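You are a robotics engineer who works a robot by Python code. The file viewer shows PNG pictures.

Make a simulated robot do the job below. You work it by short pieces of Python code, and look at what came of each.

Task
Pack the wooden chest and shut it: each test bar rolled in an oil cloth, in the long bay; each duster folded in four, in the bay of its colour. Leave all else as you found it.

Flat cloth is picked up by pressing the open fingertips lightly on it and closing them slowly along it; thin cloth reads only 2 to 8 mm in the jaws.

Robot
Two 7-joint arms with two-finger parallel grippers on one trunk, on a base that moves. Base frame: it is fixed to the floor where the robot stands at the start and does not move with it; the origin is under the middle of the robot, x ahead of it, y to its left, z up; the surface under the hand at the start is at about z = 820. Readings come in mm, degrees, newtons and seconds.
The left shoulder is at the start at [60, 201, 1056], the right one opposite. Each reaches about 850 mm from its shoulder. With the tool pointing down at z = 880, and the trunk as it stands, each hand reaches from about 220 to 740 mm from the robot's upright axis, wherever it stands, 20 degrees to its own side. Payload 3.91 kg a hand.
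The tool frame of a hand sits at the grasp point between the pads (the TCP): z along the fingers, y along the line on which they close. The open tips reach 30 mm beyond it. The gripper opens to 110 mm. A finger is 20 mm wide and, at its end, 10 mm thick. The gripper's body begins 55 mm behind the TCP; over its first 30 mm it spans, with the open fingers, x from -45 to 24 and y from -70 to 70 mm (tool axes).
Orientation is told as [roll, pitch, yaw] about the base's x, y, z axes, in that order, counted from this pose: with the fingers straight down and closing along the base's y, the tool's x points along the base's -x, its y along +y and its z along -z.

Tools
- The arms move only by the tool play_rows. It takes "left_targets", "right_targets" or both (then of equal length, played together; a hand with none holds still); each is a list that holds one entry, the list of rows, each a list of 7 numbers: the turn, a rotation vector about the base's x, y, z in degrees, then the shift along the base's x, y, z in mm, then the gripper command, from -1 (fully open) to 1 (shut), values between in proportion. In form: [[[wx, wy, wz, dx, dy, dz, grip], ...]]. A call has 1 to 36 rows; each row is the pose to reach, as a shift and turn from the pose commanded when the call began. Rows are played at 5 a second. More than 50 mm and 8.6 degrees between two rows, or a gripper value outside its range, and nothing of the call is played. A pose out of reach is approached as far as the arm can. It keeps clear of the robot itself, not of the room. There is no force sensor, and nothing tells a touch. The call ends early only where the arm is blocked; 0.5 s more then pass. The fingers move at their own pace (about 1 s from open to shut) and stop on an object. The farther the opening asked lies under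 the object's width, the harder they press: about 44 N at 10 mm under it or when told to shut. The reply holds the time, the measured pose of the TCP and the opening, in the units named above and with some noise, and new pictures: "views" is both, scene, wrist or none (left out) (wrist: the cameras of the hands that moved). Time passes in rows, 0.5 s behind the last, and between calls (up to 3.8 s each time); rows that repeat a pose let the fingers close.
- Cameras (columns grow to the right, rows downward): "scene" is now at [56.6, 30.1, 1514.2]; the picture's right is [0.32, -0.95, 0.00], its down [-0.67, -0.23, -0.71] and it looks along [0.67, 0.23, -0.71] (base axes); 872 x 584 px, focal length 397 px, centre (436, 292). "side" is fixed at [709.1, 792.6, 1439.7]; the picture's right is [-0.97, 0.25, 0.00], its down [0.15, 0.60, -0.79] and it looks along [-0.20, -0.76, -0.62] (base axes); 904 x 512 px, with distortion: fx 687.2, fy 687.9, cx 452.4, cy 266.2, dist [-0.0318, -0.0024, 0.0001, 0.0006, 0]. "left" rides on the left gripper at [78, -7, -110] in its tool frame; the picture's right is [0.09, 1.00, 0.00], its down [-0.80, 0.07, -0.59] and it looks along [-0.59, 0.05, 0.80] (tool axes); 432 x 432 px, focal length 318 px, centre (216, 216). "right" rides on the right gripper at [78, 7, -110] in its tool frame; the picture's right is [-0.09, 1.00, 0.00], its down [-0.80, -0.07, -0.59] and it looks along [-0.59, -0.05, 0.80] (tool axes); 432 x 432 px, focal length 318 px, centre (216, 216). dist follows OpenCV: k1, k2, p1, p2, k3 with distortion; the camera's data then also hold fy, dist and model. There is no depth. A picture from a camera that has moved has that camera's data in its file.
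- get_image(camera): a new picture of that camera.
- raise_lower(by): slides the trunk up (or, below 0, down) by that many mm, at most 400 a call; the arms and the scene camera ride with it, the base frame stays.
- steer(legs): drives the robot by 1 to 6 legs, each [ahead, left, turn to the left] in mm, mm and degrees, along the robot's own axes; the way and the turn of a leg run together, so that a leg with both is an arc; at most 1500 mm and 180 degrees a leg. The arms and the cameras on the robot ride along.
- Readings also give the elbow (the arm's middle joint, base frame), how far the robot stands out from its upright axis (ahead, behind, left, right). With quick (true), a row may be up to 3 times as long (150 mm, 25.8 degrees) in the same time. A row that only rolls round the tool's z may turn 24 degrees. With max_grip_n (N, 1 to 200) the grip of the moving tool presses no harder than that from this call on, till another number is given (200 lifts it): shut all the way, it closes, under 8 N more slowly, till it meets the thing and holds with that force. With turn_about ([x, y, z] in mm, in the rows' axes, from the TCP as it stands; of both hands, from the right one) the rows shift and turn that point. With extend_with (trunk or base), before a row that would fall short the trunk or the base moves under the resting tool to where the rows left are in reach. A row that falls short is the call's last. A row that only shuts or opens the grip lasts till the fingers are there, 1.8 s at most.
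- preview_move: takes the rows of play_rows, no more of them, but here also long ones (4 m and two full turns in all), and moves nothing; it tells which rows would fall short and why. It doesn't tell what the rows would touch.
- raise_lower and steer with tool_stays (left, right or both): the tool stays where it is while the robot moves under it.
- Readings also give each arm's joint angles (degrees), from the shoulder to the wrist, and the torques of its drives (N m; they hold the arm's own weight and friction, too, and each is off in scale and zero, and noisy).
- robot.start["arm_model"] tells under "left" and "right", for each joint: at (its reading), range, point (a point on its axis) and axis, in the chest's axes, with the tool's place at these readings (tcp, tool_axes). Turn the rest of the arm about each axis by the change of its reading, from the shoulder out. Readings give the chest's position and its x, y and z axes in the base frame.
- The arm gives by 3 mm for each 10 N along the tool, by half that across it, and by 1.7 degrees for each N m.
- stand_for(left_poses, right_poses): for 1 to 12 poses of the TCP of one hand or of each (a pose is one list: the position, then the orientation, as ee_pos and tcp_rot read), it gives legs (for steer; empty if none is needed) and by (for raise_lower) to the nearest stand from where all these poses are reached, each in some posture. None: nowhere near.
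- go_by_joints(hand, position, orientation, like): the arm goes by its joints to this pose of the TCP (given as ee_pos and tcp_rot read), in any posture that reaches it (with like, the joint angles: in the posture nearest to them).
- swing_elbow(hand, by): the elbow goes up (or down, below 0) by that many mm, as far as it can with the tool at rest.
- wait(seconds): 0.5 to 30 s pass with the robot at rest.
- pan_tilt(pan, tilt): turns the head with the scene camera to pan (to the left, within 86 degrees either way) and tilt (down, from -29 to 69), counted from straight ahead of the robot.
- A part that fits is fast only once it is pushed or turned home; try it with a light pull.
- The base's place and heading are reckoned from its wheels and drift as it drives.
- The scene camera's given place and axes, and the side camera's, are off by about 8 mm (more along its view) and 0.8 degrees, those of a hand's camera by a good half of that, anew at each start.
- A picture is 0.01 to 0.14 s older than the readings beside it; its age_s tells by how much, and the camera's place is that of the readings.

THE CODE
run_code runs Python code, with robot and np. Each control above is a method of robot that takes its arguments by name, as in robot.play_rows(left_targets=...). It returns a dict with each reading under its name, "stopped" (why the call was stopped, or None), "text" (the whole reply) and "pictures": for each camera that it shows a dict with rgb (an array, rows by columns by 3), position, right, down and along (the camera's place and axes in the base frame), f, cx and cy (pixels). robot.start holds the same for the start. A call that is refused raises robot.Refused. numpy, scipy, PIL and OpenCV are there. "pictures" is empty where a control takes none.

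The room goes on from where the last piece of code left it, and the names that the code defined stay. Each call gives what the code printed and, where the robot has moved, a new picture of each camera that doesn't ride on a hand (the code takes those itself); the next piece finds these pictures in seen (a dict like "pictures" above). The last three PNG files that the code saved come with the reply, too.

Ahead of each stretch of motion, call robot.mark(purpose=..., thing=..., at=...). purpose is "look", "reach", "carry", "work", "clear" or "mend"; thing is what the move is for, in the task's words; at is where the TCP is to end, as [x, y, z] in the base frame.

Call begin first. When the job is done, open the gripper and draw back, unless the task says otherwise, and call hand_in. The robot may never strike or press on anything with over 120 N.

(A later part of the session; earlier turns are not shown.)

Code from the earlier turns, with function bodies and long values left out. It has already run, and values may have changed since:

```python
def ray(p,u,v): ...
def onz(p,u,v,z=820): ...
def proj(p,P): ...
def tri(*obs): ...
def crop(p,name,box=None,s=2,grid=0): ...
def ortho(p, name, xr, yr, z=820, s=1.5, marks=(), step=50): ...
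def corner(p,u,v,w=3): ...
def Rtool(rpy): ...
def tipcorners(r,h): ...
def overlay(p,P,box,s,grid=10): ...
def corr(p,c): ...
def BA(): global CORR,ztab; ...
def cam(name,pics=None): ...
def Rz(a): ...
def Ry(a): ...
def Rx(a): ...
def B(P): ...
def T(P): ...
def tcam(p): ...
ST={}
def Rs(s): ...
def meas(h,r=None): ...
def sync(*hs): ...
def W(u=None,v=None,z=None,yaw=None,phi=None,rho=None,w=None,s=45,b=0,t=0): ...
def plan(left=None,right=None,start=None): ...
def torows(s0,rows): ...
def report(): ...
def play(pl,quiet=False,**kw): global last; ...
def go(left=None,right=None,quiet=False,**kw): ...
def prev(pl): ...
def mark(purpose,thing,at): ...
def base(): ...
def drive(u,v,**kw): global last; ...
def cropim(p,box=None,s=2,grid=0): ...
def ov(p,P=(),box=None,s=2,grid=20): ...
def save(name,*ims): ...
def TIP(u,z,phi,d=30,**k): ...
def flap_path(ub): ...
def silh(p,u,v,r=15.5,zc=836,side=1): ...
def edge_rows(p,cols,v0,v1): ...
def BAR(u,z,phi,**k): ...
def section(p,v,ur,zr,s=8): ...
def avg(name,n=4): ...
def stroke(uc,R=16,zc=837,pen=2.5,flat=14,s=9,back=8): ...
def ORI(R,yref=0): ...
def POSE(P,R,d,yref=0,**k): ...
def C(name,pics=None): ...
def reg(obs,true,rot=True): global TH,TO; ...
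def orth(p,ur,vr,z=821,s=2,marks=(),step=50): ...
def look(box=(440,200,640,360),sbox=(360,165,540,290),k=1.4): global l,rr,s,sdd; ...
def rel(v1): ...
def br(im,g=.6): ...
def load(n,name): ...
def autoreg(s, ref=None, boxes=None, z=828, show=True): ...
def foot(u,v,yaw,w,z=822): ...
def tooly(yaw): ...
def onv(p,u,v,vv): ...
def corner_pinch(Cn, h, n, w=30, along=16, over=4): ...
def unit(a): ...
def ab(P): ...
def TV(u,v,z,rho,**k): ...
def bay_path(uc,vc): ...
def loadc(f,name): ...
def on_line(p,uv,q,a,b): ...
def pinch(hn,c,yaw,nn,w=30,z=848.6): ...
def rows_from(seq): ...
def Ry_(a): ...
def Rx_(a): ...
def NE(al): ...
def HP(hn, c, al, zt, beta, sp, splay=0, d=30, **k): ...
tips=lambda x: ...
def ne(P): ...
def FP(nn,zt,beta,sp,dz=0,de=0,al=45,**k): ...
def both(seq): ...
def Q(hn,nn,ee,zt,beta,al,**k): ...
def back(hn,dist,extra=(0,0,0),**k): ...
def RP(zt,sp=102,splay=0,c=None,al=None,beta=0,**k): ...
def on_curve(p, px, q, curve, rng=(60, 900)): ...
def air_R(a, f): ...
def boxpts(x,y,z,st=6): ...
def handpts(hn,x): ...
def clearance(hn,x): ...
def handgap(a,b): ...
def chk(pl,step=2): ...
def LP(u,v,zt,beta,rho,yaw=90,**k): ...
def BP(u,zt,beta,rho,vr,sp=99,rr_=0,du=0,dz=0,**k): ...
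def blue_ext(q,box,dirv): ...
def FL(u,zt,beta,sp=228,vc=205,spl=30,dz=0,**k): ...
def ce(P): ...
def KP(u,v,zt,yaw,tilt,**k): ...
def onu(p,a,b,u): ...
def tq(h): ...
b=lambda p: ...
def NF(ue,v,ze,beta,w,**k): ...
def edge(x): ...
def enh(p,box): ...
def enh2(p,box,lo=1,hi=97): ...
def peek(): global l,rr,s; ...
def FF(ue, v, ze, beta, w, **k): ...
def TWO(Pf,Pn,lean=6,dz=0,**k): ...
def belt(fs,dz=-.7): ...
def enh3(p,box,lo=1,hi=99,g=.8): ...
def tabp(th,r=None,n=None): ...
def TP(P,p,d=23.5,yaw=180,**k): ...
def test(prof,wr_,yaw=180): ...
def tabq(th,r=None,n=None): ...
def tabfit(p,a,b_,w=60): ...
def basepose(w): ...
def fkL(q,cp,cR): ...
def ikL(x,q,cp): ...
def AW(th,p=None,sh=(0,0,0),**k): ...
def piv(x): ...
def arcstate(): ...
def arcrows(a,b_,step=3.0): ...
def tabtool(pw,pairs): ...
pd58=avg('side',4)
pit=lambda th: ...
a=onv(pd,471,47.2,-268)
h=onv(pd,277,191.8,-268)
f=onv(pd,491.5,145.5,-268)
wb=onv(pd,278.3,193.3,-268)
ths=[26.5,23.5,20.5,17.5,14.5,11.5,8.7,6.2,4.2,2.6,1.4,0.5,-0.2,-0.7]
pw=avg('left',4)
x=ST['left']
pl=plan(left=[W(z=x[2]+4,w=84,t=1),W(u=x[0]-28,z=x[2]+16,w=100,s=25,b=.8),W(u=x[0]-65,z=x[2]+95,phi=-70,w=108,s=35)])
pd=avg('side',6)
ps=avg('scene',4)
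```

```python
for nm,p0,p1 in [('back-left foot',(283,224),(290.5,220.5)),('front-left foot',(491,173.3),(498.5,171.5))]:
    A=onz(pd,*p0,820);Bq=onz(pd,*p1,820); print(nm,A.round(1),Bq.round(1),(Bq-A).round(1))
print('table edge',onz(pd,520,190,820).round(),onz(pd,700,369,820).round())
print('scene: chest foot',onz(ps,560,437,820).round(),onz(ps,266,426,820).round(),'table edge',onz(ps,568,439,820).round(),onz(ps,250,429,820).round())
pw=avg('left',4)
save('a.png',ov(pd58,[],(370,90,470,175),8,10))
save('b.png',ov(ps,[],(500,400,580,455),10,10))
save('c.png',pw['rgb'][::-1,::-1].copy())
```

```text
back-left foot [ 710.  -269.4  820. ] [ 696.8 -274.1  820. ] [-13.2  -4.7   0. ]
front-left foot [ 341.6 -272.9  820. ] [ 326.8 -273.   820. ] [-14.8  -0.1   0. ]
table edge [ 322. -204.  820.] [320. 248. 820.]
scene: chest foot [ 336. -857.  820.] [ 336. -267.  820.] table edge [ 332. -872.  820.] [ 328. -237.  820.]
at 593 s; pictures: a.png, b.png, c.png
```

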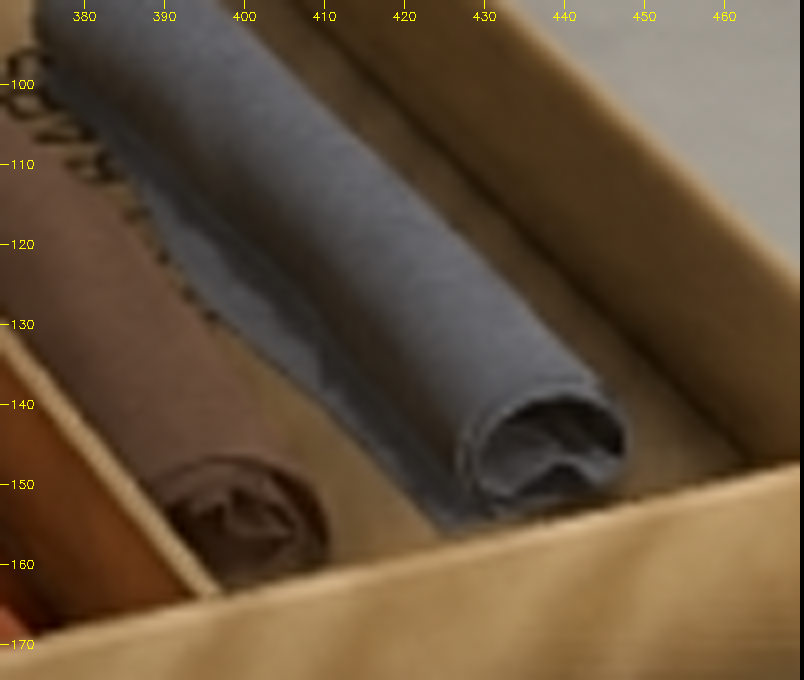

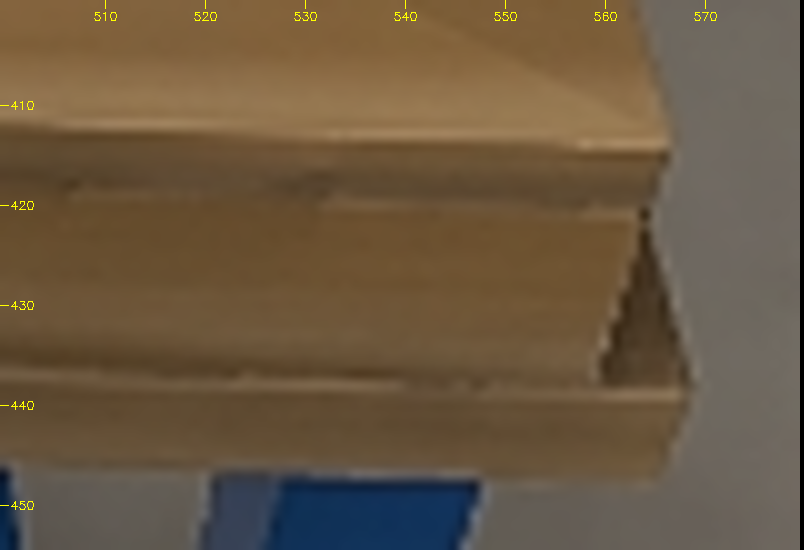

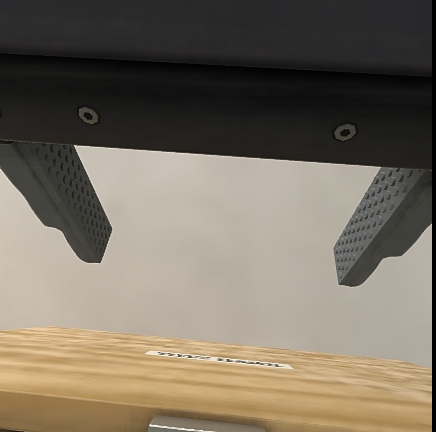

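Request:
hand_in()

```text
Handed in.
```

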